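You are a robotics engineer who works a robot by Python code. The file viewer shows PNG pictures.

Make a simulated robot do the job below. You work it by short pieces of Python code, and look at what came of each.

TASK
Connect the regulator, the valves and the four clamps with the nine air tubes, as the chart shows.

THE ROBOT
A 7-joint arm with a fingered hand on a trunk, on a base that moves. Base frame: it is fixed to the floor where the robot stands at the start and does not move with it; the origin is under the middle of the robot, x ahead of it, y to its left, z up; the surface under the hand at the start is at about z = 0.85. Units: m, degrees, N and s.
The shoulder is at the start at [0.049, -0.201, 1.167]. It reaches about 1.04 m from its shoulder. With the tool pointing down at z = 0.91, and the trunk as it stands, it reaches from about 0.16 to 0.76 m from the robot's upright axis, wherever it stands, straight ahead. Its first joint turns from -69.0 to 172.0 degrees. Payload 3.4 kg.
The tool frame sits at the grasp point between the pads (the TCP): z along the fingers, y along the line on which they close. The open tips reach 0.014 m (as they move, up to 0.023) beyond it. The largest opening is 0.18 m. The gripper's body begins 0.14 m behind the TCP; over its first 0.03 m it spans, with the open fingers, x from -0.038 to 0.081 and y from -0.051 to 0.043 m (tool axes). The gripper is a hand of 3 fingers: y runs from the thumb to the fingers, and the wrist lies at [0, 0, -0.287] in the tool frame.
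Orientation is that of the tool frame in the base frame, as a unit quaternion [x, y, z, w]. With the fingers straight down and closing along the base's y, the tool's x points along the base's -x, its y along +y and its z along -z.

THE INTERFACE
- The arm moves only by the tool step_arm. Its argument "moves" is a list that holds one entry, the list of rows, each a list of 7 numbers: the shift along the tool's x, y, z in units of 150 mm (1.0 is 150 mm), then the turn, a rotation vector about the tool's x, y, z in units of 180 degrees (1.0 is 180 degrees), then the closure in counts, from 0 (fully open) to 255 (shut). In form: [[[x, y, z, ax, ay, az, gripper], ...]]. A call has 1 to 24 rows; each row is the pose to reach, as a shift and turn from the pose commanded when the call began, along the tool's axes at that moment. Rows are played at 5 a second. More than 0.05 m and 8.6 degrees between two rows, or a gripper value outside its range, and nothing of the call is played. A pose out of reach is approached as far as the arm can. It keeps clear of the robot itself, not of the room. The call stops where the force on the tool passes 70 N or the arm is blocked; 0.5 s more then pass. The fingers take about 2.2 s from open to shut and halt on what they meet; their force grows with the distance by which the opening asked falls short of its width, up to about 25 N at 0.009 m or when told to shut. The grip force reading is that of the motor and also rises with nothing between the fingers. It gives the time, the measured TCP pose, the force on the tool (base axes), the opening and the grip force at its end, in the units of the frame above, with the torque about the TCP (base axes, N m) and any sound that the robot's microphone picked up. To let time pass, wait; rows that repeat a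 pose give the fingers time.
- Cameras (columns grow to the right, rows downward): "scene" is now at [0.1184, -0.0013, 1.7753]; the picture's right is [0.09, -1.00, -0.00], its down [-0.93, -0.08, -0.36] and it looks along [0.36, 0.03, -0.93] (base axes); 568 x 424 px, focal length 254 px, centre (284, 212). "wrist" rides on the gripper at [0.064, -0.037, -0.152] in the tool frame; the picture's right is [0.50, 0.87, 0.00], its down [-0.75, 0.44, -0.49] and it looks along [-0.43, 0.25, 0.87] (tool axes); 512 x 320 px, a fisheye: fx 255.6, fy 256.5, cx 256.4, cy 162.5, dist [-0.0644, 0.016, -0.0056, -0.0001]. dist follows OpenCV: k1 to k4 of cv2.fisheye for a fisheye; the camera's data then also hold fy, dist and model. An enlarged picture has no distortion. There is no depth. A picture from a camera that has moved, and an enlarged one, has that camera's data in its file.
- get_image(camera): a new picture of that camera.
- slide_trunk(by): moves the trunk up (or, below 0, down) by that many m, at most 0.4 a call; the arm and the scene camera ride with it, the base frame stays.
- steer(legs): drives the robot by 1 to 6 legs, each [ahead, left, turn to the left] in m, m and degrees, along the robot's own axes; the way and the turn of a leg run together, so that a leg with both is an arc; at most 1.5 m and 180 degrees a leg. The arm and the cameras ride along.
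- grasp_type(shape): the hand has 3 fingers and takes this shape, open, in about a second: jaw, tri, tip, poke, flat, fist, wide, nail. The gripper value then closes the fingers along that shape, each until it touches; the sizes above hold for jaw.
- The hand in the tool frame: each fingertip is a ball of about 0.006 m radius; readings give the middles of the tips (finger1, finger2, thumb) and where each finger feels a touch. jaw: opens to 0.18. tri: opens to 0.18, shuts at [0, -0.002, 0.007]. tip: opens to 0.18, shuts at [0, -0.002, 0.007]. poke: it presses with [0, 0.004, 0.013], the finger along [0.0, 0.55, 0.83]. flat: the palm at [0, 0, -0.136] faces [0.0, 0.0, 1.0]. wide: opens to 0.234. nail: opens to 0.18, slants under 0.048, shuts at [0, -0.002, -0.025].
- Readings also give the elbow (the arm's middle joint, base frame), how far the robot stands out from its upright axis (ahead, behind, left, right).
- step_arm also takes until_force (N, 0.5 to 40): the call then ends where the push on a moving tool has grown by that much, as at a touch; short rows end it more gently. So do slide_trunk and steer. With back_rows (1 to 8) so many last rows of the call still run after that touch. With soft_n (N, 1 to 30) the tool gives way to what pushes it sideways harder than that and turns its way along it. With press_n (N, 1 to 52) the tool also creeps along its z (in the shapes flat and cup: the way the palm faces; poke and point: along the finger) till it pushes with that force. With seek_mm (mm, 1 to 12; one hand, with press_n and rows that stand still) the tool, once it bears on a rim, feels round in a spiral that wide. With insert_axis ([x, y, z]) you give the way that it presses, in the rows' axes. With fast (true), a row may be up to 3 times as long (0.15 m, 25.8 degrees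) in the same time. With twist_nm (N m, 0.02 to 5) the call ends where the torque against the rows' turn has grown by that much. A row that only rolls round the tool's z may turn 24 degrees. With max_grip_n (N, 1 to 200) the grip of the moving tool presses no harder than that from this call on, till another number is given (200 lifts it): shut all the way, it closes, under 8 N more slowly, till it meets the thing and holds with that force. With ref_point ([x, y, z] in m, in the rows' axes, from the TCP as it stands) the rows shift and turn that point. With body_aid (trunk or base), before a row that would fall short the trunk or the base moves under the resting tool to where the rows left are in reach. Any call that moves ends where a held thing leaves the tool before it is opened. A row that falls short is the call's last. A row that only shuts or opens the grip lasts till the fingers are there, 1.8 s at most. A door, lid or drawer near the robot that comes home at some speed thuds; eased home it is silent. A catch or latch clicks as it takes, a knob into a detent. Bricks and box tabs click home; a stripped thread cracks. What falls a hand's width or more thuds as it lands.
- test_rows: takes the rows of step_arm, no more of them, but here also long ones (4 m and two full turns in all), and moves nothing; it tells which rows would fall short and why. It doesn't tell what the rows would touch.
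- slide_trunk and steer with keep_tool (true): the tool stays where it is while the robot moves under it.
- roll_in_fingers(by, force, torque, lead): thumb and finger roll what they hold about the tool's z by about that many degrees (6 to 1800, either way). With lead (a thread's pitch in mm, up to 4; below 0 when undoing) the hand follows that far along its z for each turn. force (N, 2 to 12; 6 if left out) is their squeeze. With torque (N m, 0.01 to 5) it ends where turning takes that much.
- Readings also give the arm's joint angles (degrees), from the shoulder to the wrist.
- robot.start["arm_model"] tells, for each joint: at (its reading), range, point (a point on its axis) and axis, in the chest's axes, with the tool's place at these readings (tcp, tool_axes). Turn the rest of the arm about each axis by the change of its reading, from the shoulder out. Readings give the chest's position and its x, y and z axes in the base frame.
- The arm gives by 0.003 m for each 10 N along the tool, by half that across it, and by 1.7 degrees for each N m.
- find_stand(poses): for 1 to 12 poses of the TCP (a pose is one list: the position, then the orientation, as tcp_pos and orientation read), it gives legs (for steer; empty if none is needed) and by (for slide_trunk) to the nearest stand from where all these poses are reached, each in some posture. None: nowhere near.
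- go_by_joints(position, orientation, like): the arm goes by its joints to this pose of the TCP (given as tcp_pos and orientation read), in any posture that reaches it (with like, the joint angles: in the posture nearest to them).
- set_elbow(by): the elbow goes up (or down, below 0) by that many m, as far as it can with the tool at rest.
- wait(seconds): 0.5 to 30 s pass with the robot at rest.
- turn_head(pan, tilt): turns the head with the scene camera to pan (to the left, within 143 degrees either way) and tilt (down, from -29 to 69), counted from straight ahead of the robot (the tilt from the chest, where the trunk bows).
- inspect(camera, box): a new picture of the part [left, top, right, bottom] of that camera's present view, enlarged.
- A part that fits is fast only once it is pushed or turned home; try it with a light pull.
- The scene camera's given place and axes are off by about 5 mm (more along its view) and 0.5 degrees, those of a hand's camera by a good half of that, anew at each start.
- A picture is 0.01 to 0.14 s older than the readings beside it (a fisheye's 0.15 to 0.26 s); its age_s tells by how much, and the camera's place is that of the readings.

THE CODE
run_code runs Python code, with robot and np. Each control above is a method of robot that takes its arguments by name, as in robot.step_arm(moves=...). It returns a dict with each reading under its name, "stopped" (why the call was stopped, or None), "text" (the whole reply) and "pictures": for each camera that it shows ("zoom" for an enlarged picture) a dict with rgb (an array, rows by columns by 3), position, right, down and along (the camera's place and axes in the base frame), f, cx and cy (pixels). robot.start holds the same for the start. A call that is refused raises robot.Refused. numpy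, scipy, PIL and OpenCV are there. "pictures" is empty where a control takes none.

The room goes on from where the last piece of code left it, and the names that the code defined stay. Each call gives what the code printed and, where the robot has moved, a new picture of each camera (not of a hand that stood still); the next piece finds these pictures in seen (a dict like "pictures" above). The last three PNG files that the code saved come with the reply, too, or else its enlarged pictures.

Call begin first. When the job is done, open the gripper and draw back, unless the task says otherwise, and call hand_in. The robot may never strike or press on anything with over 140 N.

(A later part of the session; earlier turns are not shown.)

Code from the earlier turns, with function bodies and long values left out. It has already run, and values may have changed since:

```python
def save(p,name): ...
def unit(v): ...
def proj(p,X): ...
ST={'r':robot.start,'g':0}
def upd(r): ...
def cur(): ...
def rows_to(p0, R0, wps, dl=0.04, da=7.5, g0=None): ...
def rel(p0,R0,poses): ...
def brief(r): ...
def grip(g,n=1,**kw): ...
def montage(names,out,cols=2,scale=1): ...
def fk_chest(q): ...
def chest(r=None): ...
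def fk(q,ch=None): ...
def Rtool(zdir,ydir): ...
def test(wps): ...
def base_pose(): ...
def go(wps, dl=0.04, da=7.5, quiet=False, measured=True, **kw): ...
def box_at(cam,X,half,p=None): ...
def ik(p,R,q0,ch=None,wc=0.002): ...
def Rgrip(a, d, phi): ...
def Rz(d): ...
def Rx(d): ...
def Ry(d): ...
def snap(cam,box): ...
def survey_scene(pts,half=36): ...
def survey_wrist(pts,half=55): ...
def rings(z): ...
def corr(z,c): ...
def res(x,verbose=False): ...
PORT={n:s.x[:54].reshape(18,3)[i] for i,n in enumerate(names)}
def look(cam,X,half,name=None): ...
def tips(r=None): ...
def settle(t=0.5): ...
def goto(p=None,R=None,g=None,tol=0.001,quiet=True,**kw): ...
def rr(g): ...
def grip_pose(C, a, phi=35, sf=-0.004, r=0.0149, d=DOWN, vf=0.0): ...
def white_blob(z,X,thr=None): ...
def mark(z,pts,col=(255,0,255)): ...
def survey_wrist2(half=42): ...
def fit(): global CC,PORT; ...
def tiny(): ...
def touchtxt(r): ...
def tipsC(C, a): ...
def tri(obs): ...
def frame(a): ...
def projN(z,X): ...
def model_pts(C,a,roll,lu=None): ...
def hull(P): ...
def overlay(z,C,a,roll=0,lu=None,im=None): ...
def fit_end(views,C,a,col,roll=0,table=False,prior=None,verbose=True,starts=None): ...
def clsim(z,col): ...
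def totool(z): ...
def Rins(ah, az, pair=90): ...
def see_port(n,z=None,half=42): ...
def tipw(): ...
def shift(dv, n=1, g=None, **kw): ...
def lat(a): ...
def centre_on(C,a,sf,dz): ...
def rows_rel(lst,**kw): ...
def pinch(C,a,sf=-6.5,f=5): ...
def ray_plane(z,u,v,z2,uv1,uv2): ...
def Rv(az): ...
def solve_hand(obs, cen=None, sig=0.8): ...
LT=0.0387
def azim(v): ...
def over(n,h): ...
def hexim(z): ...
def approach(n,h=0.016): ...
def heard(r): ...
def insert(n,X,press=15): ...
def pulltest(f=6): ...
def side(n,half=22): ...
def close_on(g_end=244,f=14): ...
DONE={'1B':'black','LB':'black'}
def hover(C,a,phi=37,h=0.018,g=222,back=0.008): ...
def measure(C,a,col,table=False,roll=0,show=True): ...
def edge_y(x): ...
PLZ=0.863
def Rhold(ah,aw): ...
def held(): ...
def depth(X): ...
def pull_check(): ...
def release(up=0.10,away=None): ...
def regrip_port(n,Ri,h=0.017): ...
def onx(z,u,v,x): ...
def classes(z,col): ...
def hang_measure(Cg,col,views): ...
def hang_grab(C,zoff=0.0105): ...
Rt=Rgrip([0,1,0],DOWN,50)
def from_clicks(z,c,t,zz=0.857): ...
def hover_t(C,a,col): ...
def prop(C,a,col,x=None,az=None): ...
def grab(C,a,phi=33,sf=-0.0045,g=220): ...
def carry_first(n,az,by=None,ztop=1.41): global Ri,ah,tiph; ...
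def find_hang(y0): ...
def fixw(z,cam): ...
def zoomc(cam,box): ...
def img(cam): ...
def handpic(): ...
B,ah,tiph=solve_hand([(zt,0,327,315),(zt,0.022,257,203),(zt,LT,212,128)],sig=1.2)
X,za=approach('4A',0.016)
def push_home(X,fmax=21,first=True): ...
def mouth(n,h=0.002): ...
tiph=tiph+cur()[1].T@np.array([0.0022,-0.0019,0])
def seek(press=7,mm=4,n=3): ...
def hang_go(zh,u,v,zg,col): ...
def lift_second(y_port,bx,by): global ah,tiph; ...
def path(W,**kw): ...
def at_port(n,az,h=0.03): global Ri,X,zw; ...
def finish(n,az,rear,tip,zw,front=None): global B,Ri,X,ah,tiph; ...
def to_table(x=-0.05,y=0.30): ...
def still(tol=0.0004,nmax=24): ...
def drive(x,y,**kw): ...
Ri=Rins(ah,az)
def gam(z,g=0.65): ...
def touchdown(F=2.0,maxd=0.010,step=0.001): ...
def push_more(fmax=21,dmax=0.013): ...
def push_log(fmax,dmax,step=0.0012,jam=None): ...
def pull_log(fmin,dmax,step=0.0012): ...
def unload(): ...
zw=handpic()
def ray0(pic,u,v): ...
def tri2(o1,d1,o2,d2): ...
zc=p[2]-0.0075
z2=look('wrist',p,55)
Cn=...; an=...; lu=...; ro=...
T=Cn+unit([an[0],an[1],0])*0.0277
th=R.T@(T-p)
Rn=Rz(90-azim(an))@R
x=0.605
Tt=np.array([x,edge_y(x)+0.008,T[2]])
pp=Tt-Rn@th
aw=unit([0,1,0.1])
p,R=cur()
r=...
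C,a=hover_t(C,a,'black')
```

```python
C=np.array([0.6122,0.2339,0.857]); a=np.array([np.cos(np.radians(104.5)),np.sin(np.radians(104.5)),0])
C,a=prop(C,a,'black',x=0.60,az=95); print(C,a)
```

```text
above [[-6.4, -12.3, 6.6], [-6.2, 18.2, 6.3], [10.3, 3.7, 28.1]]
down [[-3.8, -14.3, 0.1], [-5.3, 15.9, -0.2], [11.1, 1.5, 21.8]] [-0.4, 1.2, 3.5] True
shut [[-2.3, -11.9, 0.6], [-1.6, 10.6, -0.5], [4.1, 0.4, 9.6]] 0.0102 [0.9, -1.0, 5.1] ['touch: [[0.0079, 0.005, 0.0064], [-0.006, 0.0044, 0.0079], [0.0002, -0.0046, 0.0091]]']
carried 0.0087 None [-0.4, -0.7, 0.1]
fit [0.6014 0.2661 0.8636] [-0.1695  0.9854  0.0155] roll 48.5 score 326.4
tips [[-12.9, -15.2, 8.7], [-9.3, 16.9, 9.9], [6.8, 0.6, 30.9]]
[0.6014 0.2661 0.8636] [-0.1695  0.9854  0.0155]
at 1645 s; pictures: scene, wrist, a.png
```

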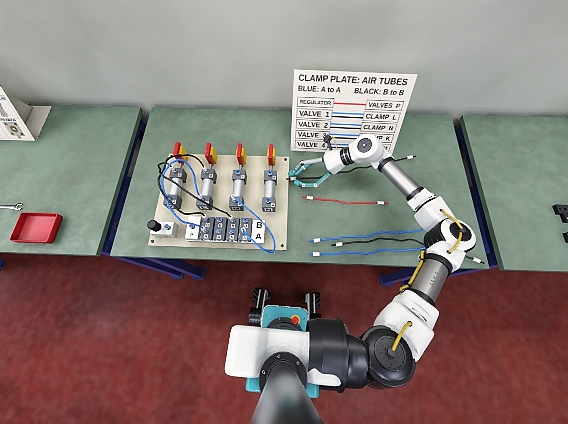

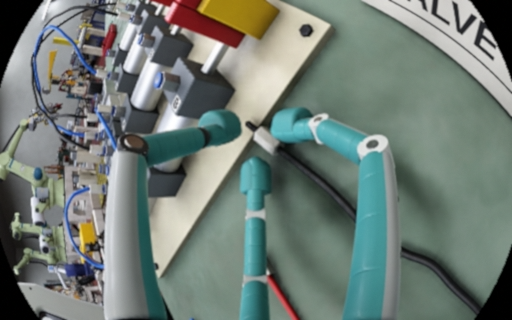

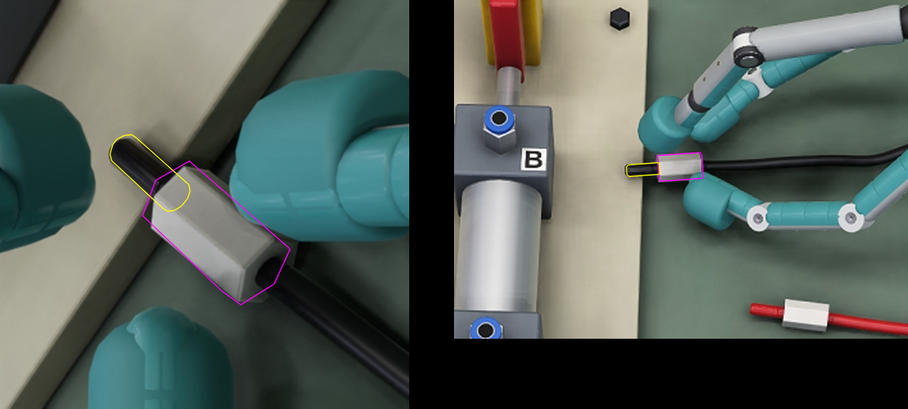

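```python
print(grab(C,a))
```

```text
at [[-6.4, -14.1, -5.4], [-6.5, 16.6, -6.0], [8.7, 1.4, 16.4]] [0.5, -0.6, 1.5] True
236 0.0161 4.5 [[0.0096, 0.0047, 0.0055], [-0.0096, 0.0053, 0.0058], [0.0001, -0.0112, 0.0061]] [0.6, 0.1, 1.1]
241 0.0164 6.3 [[0.0096, 0.0047, 0.0055], [-0.0102, 0.0043, 0.0056], [0.0001, -0.0112, 0.0061]] [0.9, 1.3, 0.7]
held 0.0147 14.7 [[0.0092, 0.0063, 0.0054], [-0.0091, 0.0053, 0.0061], [0.001, -0.0086, 0.005]] ['touch: [[0.0056, 0.0043, 0.0044], [-0.0066, 0.004, 0.0047], [0.0005, -0.0048, 0.0072]]']
True
at 1656 s; pictures: scene, wrist, a.png
```

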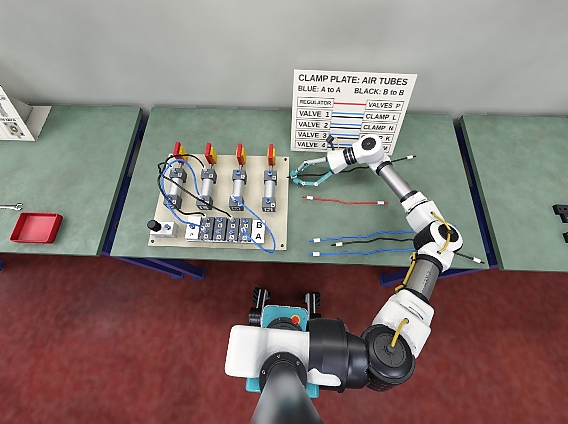

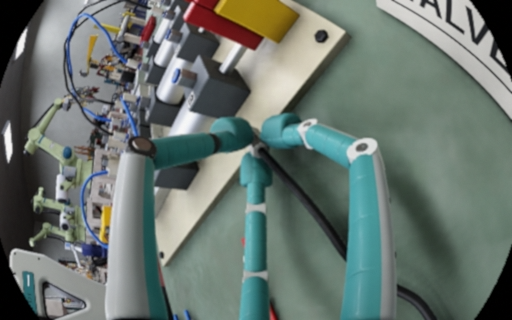

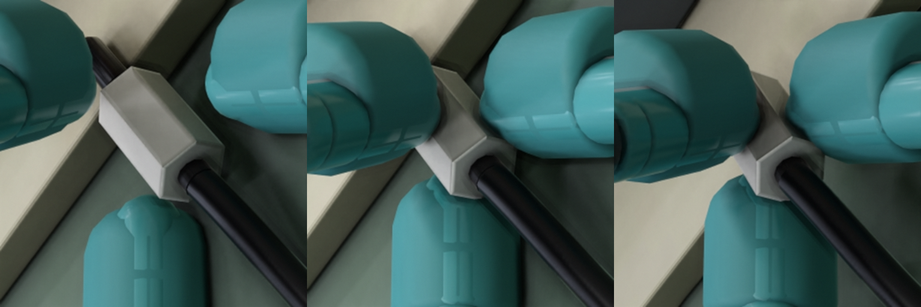

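```python
n='2B';az=178
ok=carry_first(n,az); print(ok)
if ok:
    still()
    r=go([(PORT[n]+[-0.08,0,0.06]-Ri@tiph,Ri),(PORT[n]+[-0.03,0,0.045]-Ri@tiph,Ri),(PORT[n]+[0,0,0.035]-Ri@tiph,Ri)],dl=0.015,da=5,until_force=6)
    at_port(n,az)
```

```text
base [-0.2191, 0.4216, -0.2] [0.249, 0.3409, 1.4097] None
[0.2399, 0.5128, 1.0708] True [[0.0095, 0.0041, 0.0046], [-0.008, 0.0052, 0.0059], [0.0002, -0.0102, 0.0066]]
True
t=1690.2 p=[0.3911, 0.5083, 0.9978] F=[-1.3, 0.8, -0.2] T=[0.03, -0.02, -0.01] w=0.0144 ff=13.9 q=[122.2, 1.1, -122.9, 52.5, -44.4, 89.8, 43.1] stop=None
port seen None survey [0.3895 0.5106 0.9264] tip [0.3897 0.5104 0.9572] [0.4, 0.94, 0.91]
True [[0.0089, 0.0054, 0.0066], [-0.0097, 0.0051, 0.0072], [-0.0001, -0.0091, 0.0051]]
at 1692 s; pictures: scene, wrist, a.png
```

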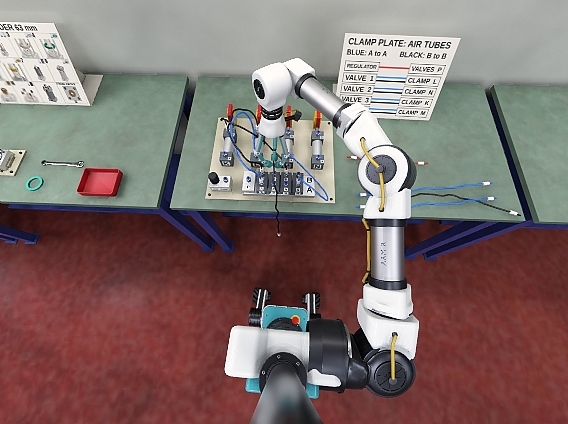

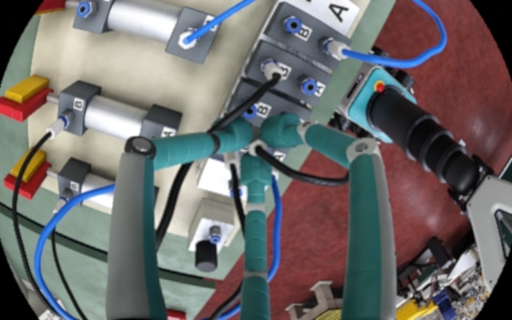

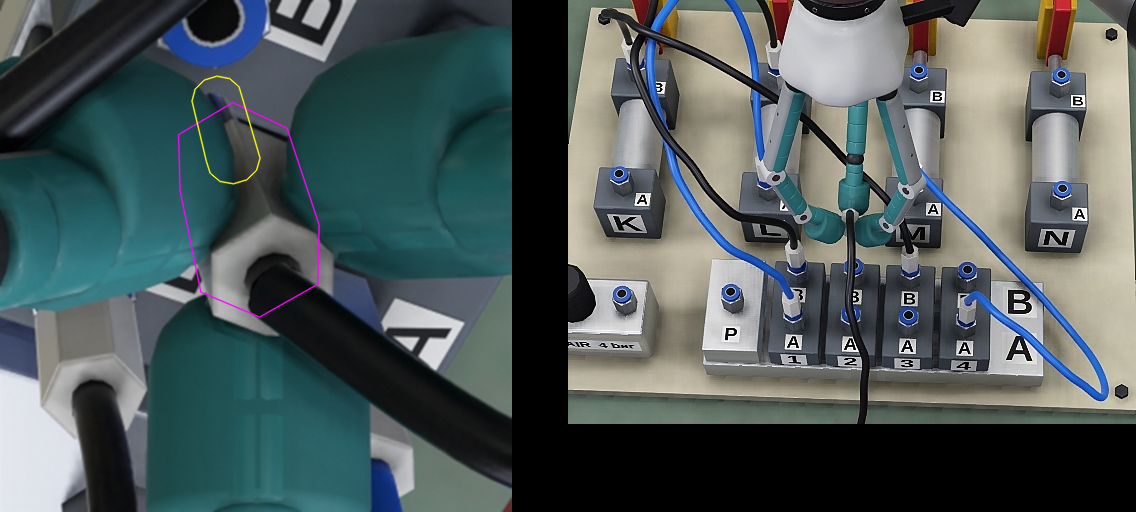

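```python
def finish2(n,az,rear,tip,zw,front=None,use_seen=True):
    global B,ah,tiph,Ri,X
    zt=totool(zw); obs=[(zt,0,*rear),(zt,LT,*tip)]+([(zt,0.022,*front)] if front else [])
    B,ah,tiph=solve_hand(obs)
    Ri=Rins(ah,az)
    X,za=approach(n,0.02)
    if np.linalg.norm(X-PORT[n])>0.004: X=PORT[n]
    X=(X+PORT[n])/2
    for k in range(2):
        d=X+[0,0,0.005]-tipw()
        if k and np.linalg.norm(d[:2])<0.0006: break
        r=shift(d if k==0 else [d[0],d[1],0],3); r=settle(0.6)
    print('tip-port',((tipw()-X)*1e3).round(1))
    z1=handpic(); h0=(tipw()-X)[2]
    s=push_log(16,h0+0.024,step=0.0016,jam=(4.6,h0+0.005))
    montage([gam(z1)['rgb'],gam(handpic())['rgb']],'a.png',scale=0.9)
    return s
ok=finish2('2B',178,(272,275),(206,111),zw,front=(233,172)); print(ok)
```

```text
rear [-0.      0.0017  0.0006] axis [-0.033  -0.2104  0.9771] phi 12.3 tip [-0.0013 -0.0065  0.0384] res [ 0.1 -0.3  0.1 -0.4 -0.2  0.7 -0.1  0.   0.   0.3]
port seen None survey [0.3895 0.5106 0.9264] tip [0.3896 0.5116 0.9469] [0.36, 1.68, 1.56]
tip-port [-0.3  1.7  4.2]
2.6:1.2 3.3:1.4 4.6:1.3 6.0:1.1 8.5:1.4 9.3:2.6 10.2:4.0 12.9:2.8 14.0:4.1 14.2:5.9 15.1:6.9 16.0:9.0 17.9:10.3 20.5:8.4['heard: snap'] 21.0:8.5 22.5:9.0 23.9:11.8 24.2:13.8 23.3:16.3 [2.13, -0.28, 16.3] [0.3916, 0.5098, 0.9462] [[0.0089, 0.0054, 0.0066], [-0.0084, 0.0068, 0.0065], [0.0002, -0.0075, 0.0039]]
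True
at 1720 s; pictures: scene, wrist, a.png
```

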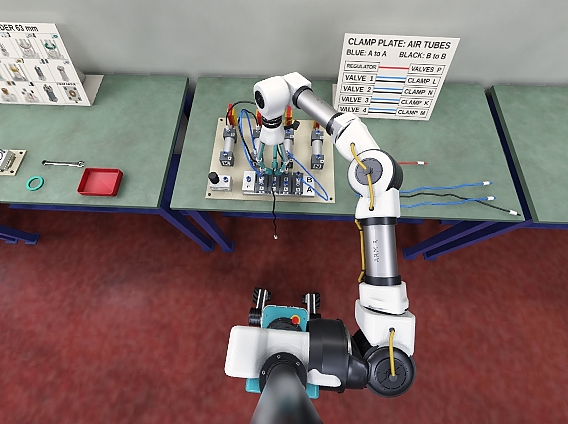

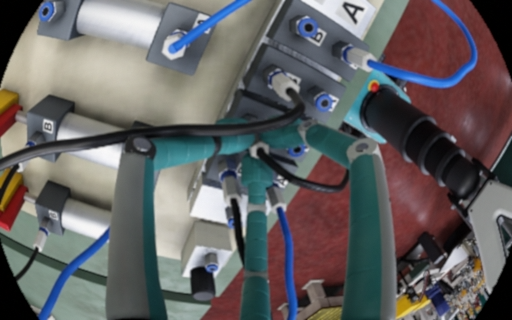

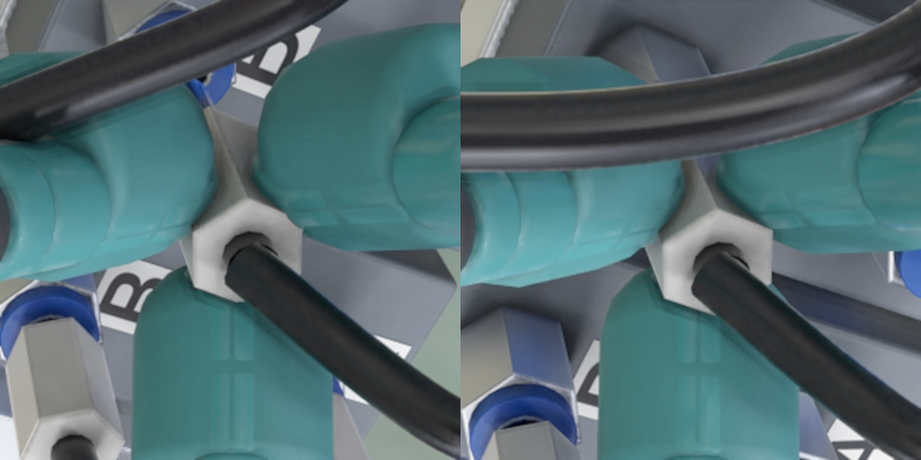

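```python
DONE['2B']='black'
unload()
release(0.10,[-0.04,0,0])
zh=find_hang(0.5105)
```

```text
unloaded [0.2, 0.7, 3.2]
released [0.3491, 0.5097, 1.0472] [-0.1, -1.0, -0.5] None
at 1740 s; pictures: scene, wrist, b.png
```

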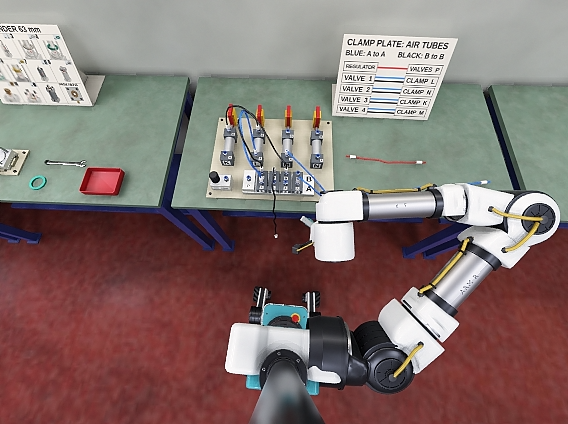

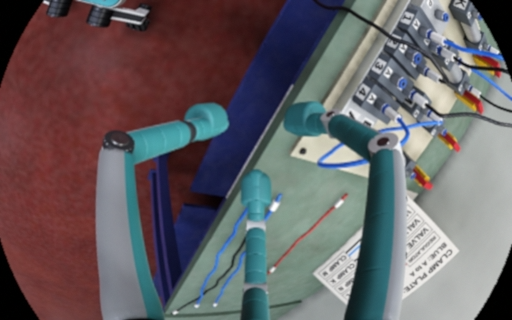

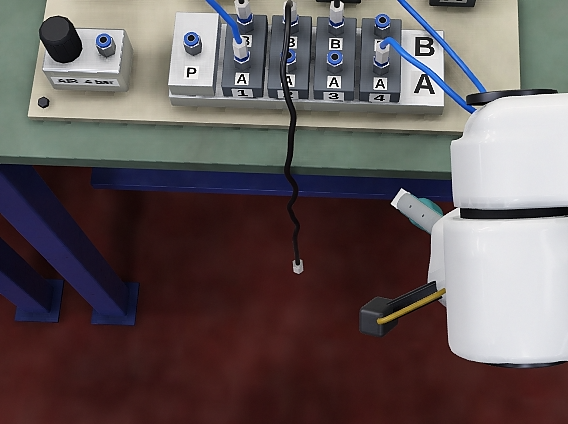

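```python
C=hang_go(zh,298,267,0.586,'black'); print(C)
```

```text
guess [0.2328 0.4983 0.586 ]
base [-0.2805, 0.4297, 0.1] [0.089, 0.3393, 0.9998] None
elbow [0.1426, 0.2158, 1.0553]
tri [0.2337 0.4989 0.5827] [0.8 0.8]
fit [0.2343 0.4993 0.5828] [-0.0302  0.007  -0.9995] roll 17.9 score 292.9
[0.2343 0.4993 0.5828]
at 1755 s; pictures: scene, wrist, b.png
```

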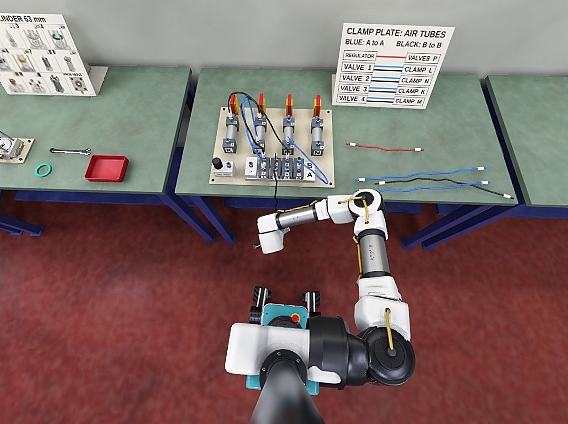

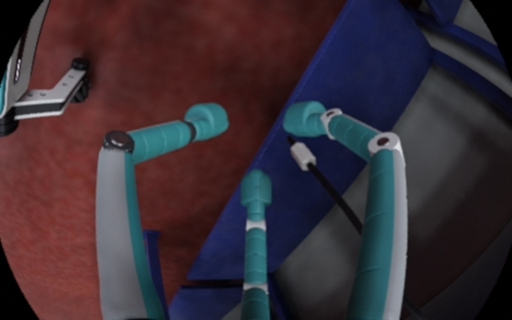

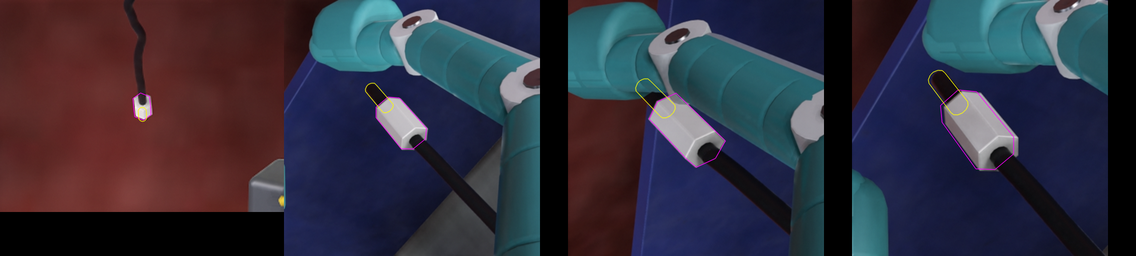

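```python
hang_grab(C,zoff=0.0095)
```

```text
226 0.0206 0.1 [[0.0159, 0.0081, 0.0061], [-0.0146, 0.0088, 0.0067], [0.0, -0.017, 0.0073]] []
234 0.0153 0.5 [[0.0112, 0.0054, 0.0071], [-0.0101, 0.0061, 0.0061], [0.0005, -0.0126, 0.0078]] ['touch: [[0.0046, 0.0035, 0.0062], [-0.0051, 0.0034, 0.0041], -]']
239 0.014 5.3 [[0.0081, 0.005, 0.0063], [-0.0082, 0.005, 0.0072], [-0.0001, -0.0106, 0.0062]] ['touch: [[0.0053, 0.0044, 0.0055], [-0.0047, 0.0021, 0.0068], [0.0, -0.0079, 0.0075]]']
0.0137 12.0 [[0.0081, 0.005, 0.0063], [-0.0083, 0.0047, 0.0052], [0.0006, -0.0092, 0.0064]] ['touch: [[0.0065, 0.003, 0.0061], [-0.005, 0.0028, 0.0063], [-0.0002, -0.007, 0.0073]]']
at 1765 s; pictures: scene, wrist, a.png
```

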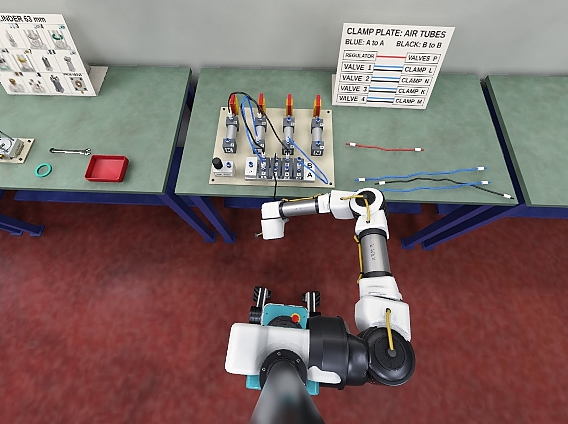

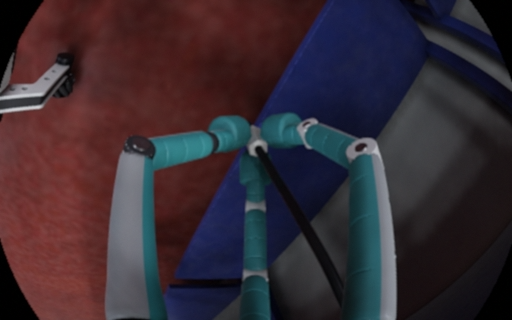

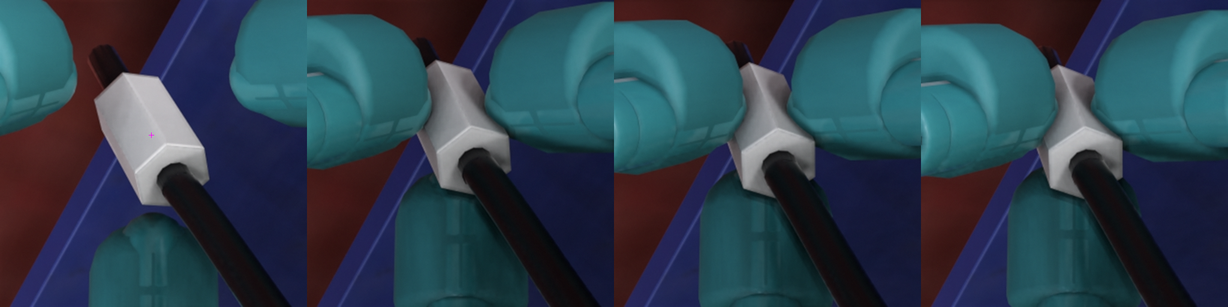

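```python
r=lift_second(0.5105,0,0); print(r['tcp_pos'],held())
print(path([([.19,.51,1.18],Rins(ah,-5)),([.20,.52,1.25],Rins(ah,-15))]))
r=drive(-0.13,0.43); print(held(),r['mean force'])
print(path([([.37,.56,1.24],Rins(ah,-70)),([.43,.55,1.22],Rins(ah,-130)),([.46,.50,1.20],Rins(ah,-178))],until_force=6))
still(); print(held())
save(look('scene',[.45,.50,1.05],70),'b.png')
```

```text
[0.1717, 0.4989, 1.081] True
True
base [-0.127, 0.4313, -0.2] [0.3526, 0.5209, 1.2473] None
True [0.23, 0.06, -0.18]
True
True
at 1789 s; pictures: scene, wrist, b.png
```

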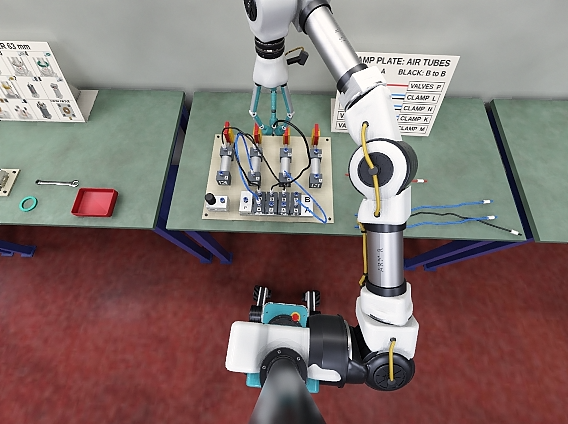

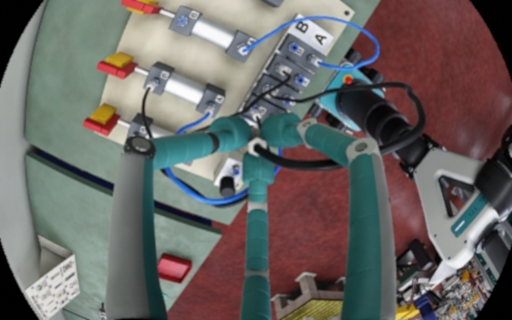

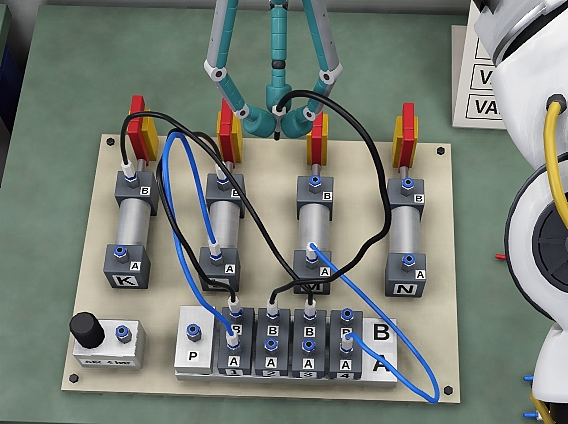

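```python
r=drive(-0.05,0.33); print(held(),r['mean force'])
n='NB';az=-200;Ri=Rins(ah,az)
print(path([([.575,.37,1.14],Rins(ah,-190)),(PORT[n]+[0,0,0.10]-Ri@tiph,Ri),(PORT[n]+[0,0,0.05]-Ri@tiph,Ri)],until_force=6))
still()
at_port(n,az)
```

```text
base [-0.0534, 0.3336, 0.0] [0.5352, 0.4242, 1.1974] None
True [-0.3, -0.05, -0.46]
True
port seen [0.5848 0.3531 0.9294] survey [0.5854 0.3545 0.9294] tip [0.5863 0.3533 0.9614] [0.05, -0.19, -0.32]
True [[0.0085, 0.005, 0.0063], [-0.006, 0.0053, 0.0046], [0.0003, -0.0098, 0.0047]]
at 1816 s; pictures: scene, wrist, a.png
```

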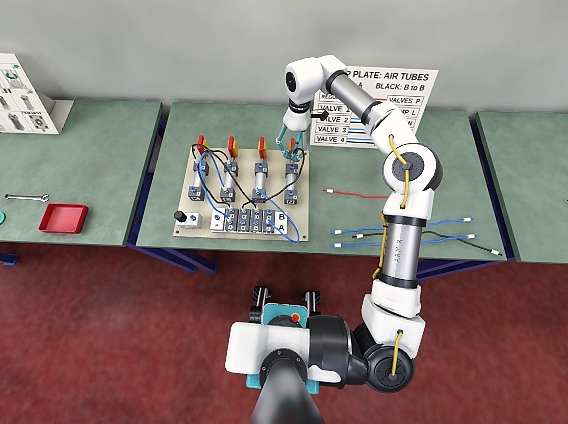

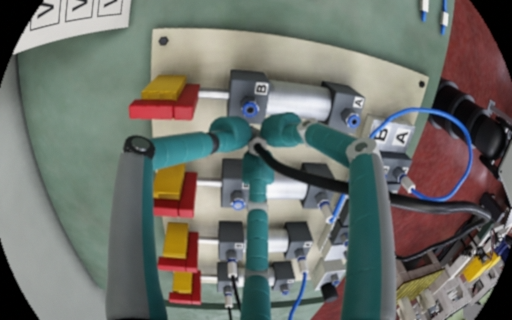

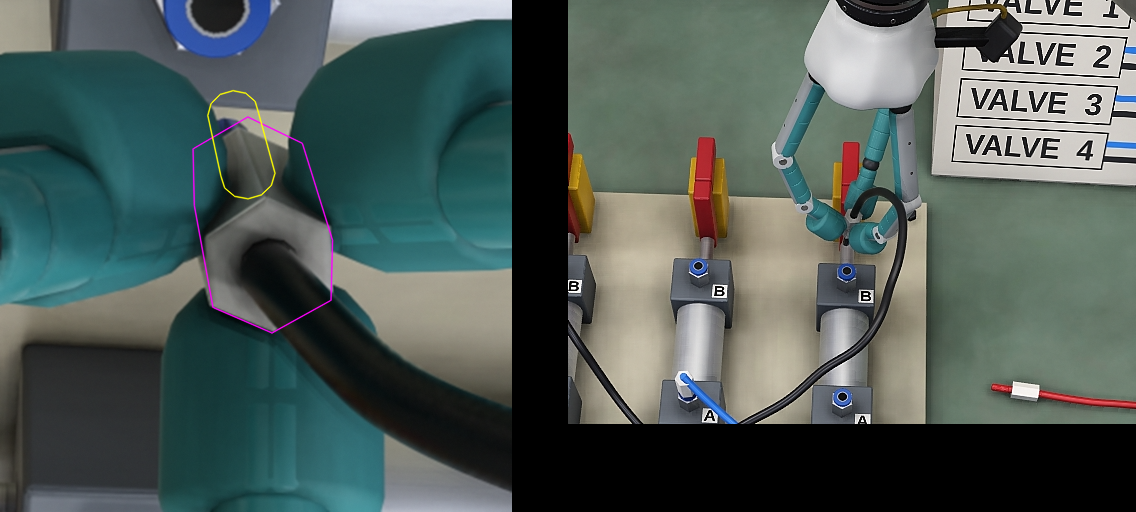

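```python
zs=look('scene',cur()[0]+[0,0,-0.015],10); zw=handpic()
montage([gam(zw)['rgb'],mark(zs,[PORT['NB']])],'a.png')
```

```text
at 1816 s; pictures: a.png
```

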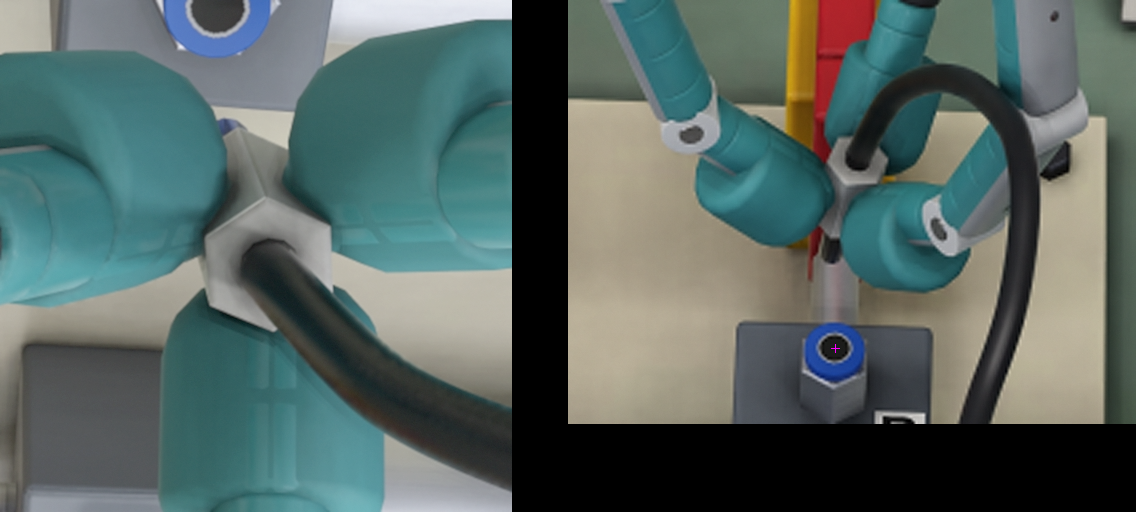

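```python
def solve2(zw,rear,tip,front=None,zs=None,srear=None,stip=None):
    global B,ah,tiph
    zt=totool(zw); obs=[(zt,0,*rear),(zt,LT,*tip)]+([(zt,0.022,*front)] if front else [])
    if zs is not None:
        st=totool(zs); obs+=([(st,0,*srear)] if srear else [])+([(st,LT,*stip)] if stip else [])
    B,ah,tiph=solve_hand(obs)
def insert(n,az):
    global Ri,X
    Ri=Rins(ah,az)
    X,za=approach(n,0.02)
    if np.linalg.norm(X-PORT[n])>0.004: X=PORT[n]
    X=(X+PORT[n])/2
    for k in range(2):
        d=X+[0,0,0.005]-tipw()
        if k and np.linalg.norm(d[:2])<0.0006: break
        r=shift(d if k==0 else [d[0],d[1],0],3); r=settle(0.6)
    print('tip-port',((tipw()-X)*1e3).round(1))
    z1=handpic(); h0=(tipw()-X)[2]; zs1=look('scene',X+[0,0,.01],10)
    s=push_log(16,h0+0.024,step=0.0016,jam=(4.6,h0+0.005))
    montage([gam(z1)['rgb'],zs1['rgb'],gam(handpic())['rgb'],look('scene',X+[0,0,.01],10)['rgb']],'a.png',cols=2,scale=0.8)
    return s
solve2(zw,(268,264),(222,140),(238,181),zs,(289,158),(261,252))
print(insert('NB',-200))
```

```text
rear [ 0.002  -0.0002 -0.0027] axis [-0.1198 -0.0939  0.9884] phi 8.8 tip [-0.0026 -0.0038  0.0356] res [-0.3  0.1 -0.6 -0.3  0.1  2.1  1.8  1.9  1.8  1.8 -0.1  1.3  0.1 -0.3]
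port seen None survey [0.5854 0.3545 0.9294] tip [0.5854 0.3538 0.9479] [0.52, 0.19, -0.05]
tip-port [-0.1 -0.7  4.9]
1.4:0.3 2.3:-0.1 3.2:-0.1 6.0:0.2 5.7:-0.2 9.6:0.8 9.6:2.5 11.7:2.7 13.6:2.9 14.7:4.1 13.9:5.4 14.8:7.8 15.5:9.3 19.3:9.7 19.2:8.3['heard: snap'] 21.8:7.8 22.2:10.4 23.7:12.8 23.9:15.4 24.1:17.5 [1.53, -0.51, 17.53] [0.5856, 0.3568, 0.946] [[0.0085, 0.005, 0.0063], [-0.0061, 0.006, 0.0044], [0.0003, -0.0098, 0.0047]]
True
at 1842 s; pictures: scene, wrist, a.png
```

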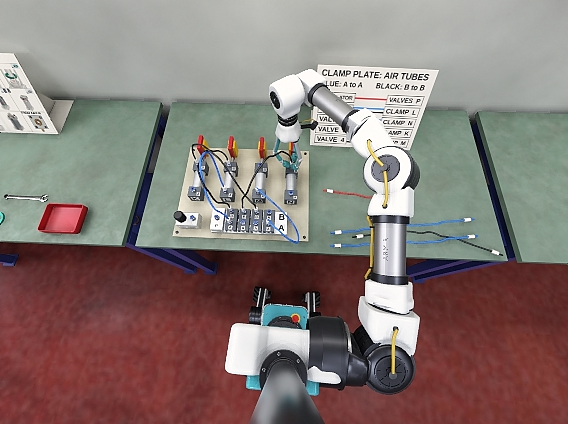

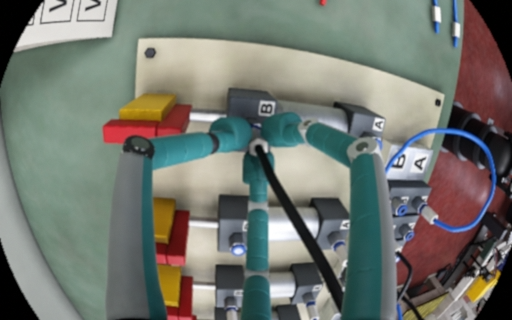

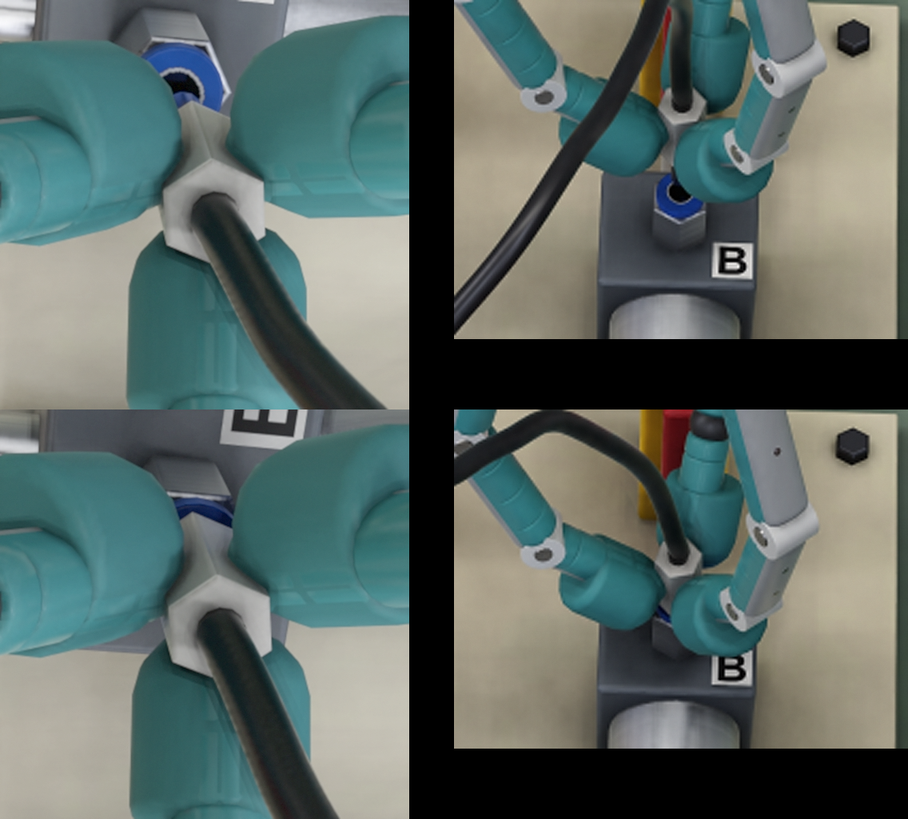

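```python
DONE['NB']='black'
unload(); r=grip(212,2); r=settle(0.5); z1=look('scene',PORT['NB']+[0,0,.012],10)
release(0.13,[-0.0,-0.04,0])
W=[(np.array([.53,.24,1.15]),Rv(-160),222),(np.array([.50,.20,1.15]),Rv(-100),222),(np.array([.50,.20,1.12]),Rt,222)]
print(test(W)[:100]); r=go(W,dl=0.025,until_force=8)
drive(-0.05,0.26)
zt_=look('scene',[.40,-.03,.86],80); montage([mark(z1,[PORT['NB'],PORT['NB']+[0,0,.0235]]),look('scene',[.45,.5,1.0],70)['rgb']],'a.png'); save(zt_,'b.png')
```

```text
unloaded [-0.7, -0.1, 3.0]
released [0.5845, 0.3154, 1.0759] [0.2, -0.7, 0.4] None
every row is in reach
fingertips at the last pose, as now bent (base frame): [[0.518, 0.197, 1.108],
t=1863.8 p=[0.4997, 0.2014, 1.1209] F=[0.5, -0.7, 0.7] T=[-0.02, 0.02, 0.0] w=0.023 ff=0.0 q=[113.2, 58.1, -94.3, 89.4, -47.2, 79.0, -58.0] stop=None
base [-0.0511, 0.2708, -0.1] [0.499, 0.1616, 1.1243] None
at 1875 s; pictures: scene, wrist, a.png, b.png
```

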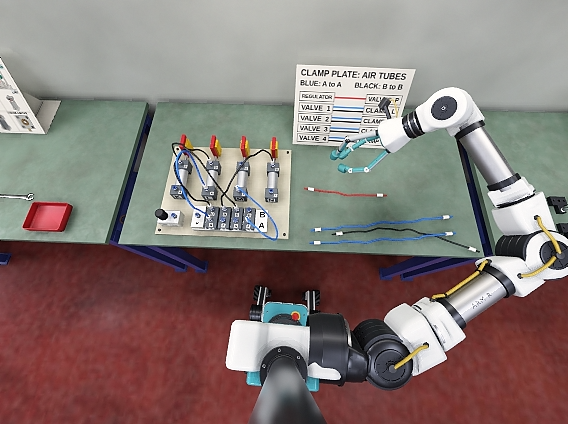

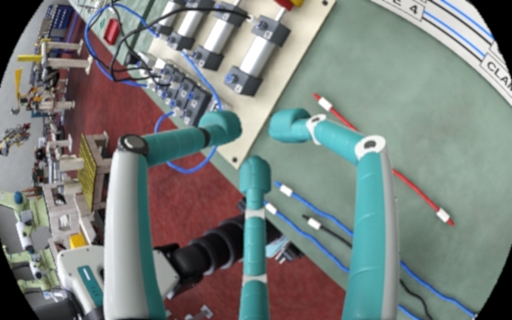

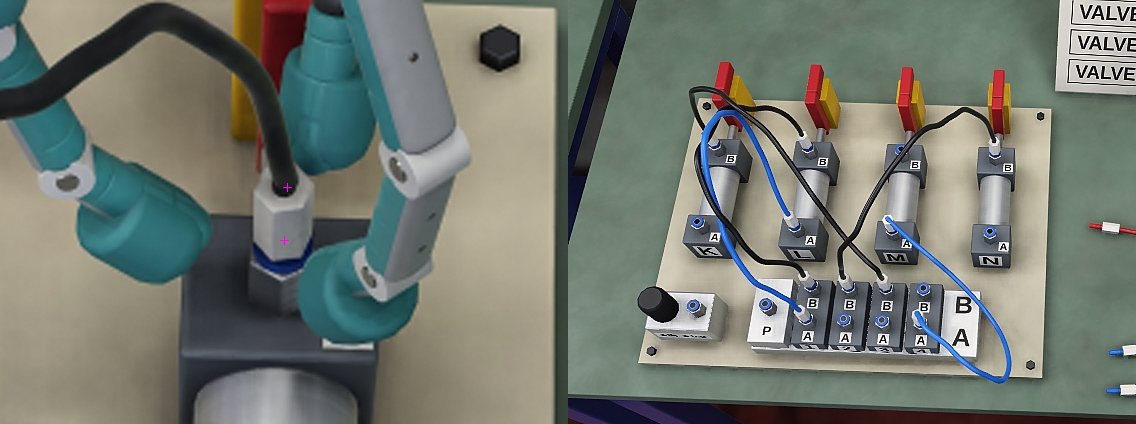

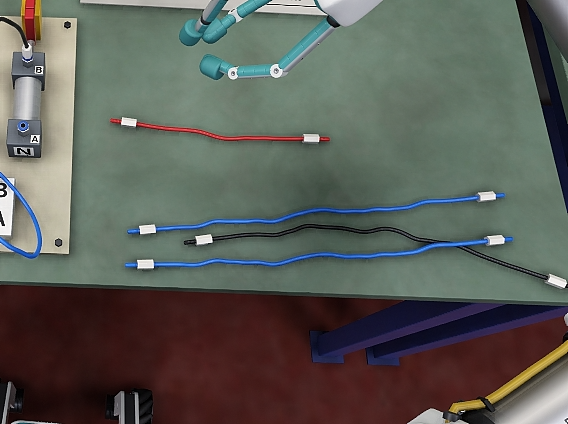

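```python
C,a=from_clicks(zt_,(148,230),(128,232)); print(C,a)
C,a=hover_t(C,a,'blue')
```

```text
[0.3586 0.1626 0.857 ] [-0.1866  0.9824 -0.    ]
fit [0.3596 0.1639 0.857 ] [-0.2272  0.9738 -0.    ] roll 0 score 219.2
tips [[-14.6, -12.8, 14.7], [-13.9, 17.4, 14.7], [2.1, 1.1, 36.1]]
at 1882 s; pictures: scene, wrist, a.png
```

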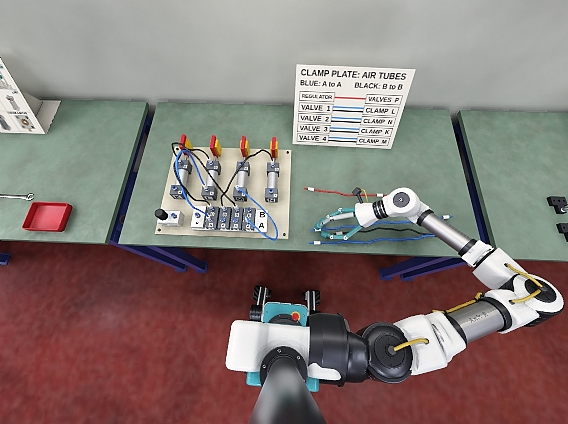

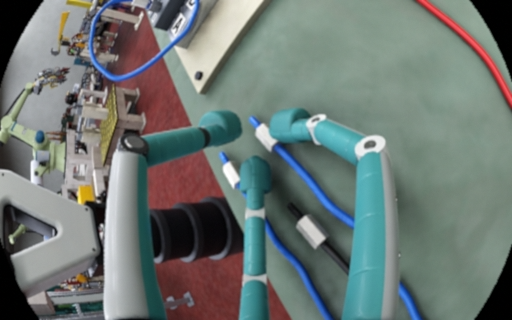

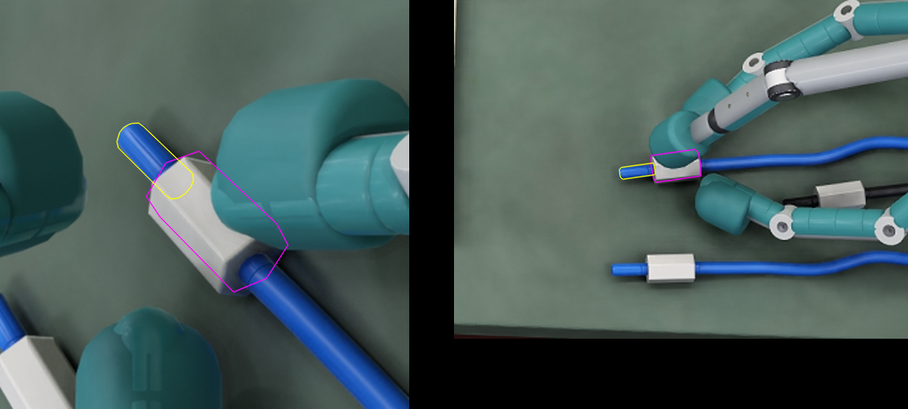

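```python
C=C+[-0.001,0,0]; a=np.array([np.cos(np.radians(100.5)),np.sin(np.radians(100.5)),0])
C,a=prop(C,a,'blue',x=0.44,az=88); print(C,a)
```

```text
above [[-7.3, -16.9, 5.1], [-8.0, 13.3, 5.1], [8.8, -2.2, 26.5]]
down [[-5.4, -16.2, -0.9], [-5.5, 14.5, -0.5], [10.7, -1.8, 19.8]] [-0.3, 0.0, 2.3] True
shut [[-0.7, -11.9, 0.2], [-1.6, 10.7, -0.2], [6.2, -1.2, 8.7]] 0.0092 [0.2, -1.3, 6.6] ['touch: [[0.0069, 0.0034, 0.0088], [-0.0076, 0.0044, 0.007], [0.0, -0.0058, 0.0097]]']
carried 0.006 None [-0.1, -0.5, 0.1]
fit [0.4383 0.2603 0.8626] [0.072  0.9942 0.0795] roll 23.4 score 316.9
tips [[-9.3, -17.9, 12.3], [-10.5, 16.2, 11.3], [8.1, 0.4, 32.0]]
[0.4383 0.2603 0.8626] [0.072  0.9942 0.0795]
at 1892 s; pictures: scene, wrist, a.png
```

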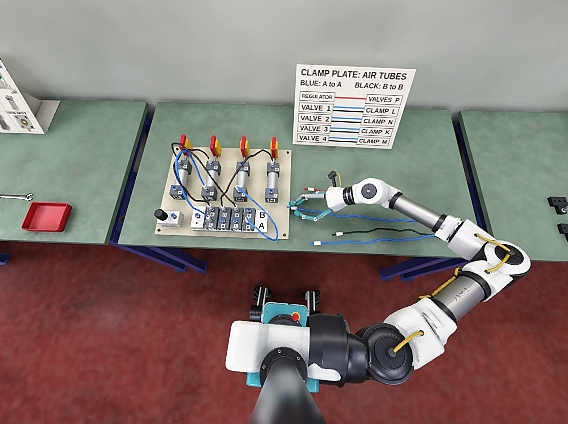

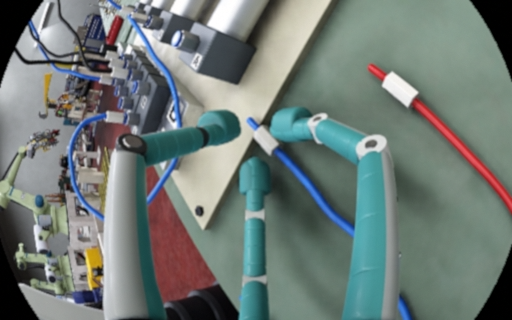

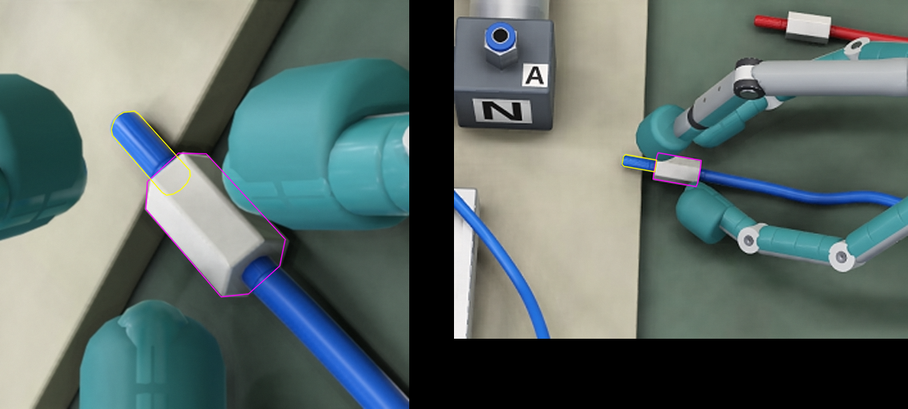

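```python
print(grab(C,a))
```

```text
at [[-4.8, -17.6, -5.3], [-4.7, 15.2, -4.3], [9.4, -1.1, 16.9]] [-0.3, 0.9, 4.1] True
236 0.0172 5.3 [[0.0098, 0.0057, 0.0049], [-0.0096, 0.0052, 0.0064], [-0.0008, -0.0123, 0.0059]] [0.2, -1.5, -0.7]
241 0.0159 5.9 [[0.0105, 0.005, 0.006], [-0.0104, 0.0062, 0.006], [-0.0003, -0.0109, 0.006]] [0.8, -0.3, -0.6]
held 0.0163 14.0 [[0.0085, 0.0053, 0.0056], [-0.0079, 0.006, 0.0049], [0.0007, -0.0099, 0.0047]] ['touch: [[0.0055, 0.0038, 0.005], [-0.0055, 0.0042, 0.0057], [-0.0008, -0.0066, 0.006]]']
True
at 1904 s; pictures: scene, wrist, a.png
```

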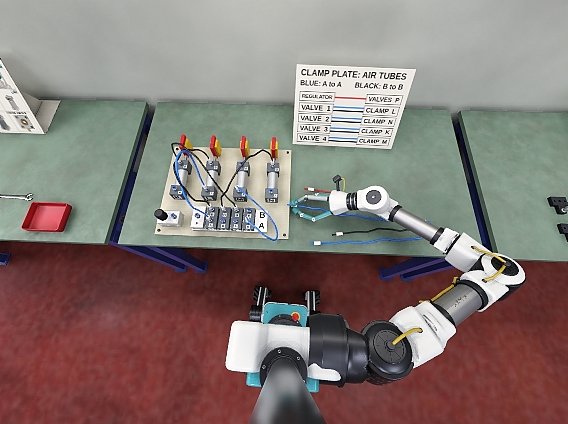

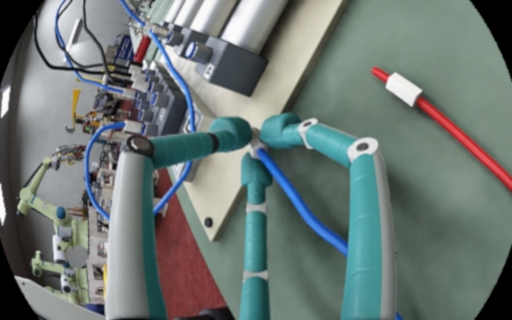

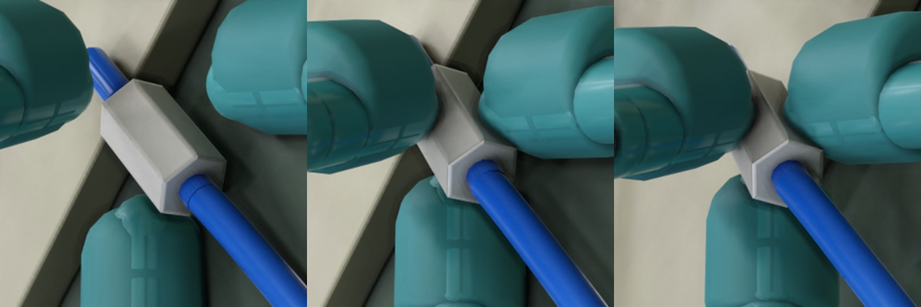

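```python
n='3A';az=123
ok=carry_first(n,az); print(ok)
if ok:
    still()
    r=go([(PORT[n]+[-0.06,0,0.06]-Ri@tiph,Ri),(PORT[n]+[-0.02,0,0.045]-Ri@tiph,Ri),(PORT[n]+[0,0,0.035]-Ri@tiph,Ri)],dl=0.015,da=5,until_force=6)
    X,za=approach(n,0.03)
def views():
    global zw,zs
    zw=handpic(); zs=look('scene',cur()[0]+[0,0,-0.02],12); print(held(),ST['r']['fingertips'])
    montage([gam(zw)['rgb'],mark(zs,[PORT[n]])],'a.png')
views()
```

```text
base [-0.2192, 0.3876, 0.1] [0.2792, 0.3054, 1.4109] None
[0.2384, 0.4632, 1.0697] True [[0.0077, 0.0038, 0.0052], [-0.0073, 0.0043, 0.0051], [-0.0002, -0.0108, 0.0045]]
True
t=1936.0 p=[0.3507, 0.4614, 0.9999] F=[0.1, 0.1, 0.5] T=[0.01, -0.04, 0.01] w=0.017 ff=14.2 q=[126.2, 10.5, -126.5, 73.9, -41.9, 71.9, 102.2] stop=None
port seen [0.3494 0.4626 0.9262] survey [0.3497 0.4632 0.9262] tip [0.3499 0.4633 0.9554] [0.05, 0.14, -0.31]
True [[0.009, 0.0035, 0.006], [-0.0067, 0.0061, 0.0051], [0.0004, -0.0104, 0.0056]]
at 1938 s; pictures: scene, wrist, a.png
```

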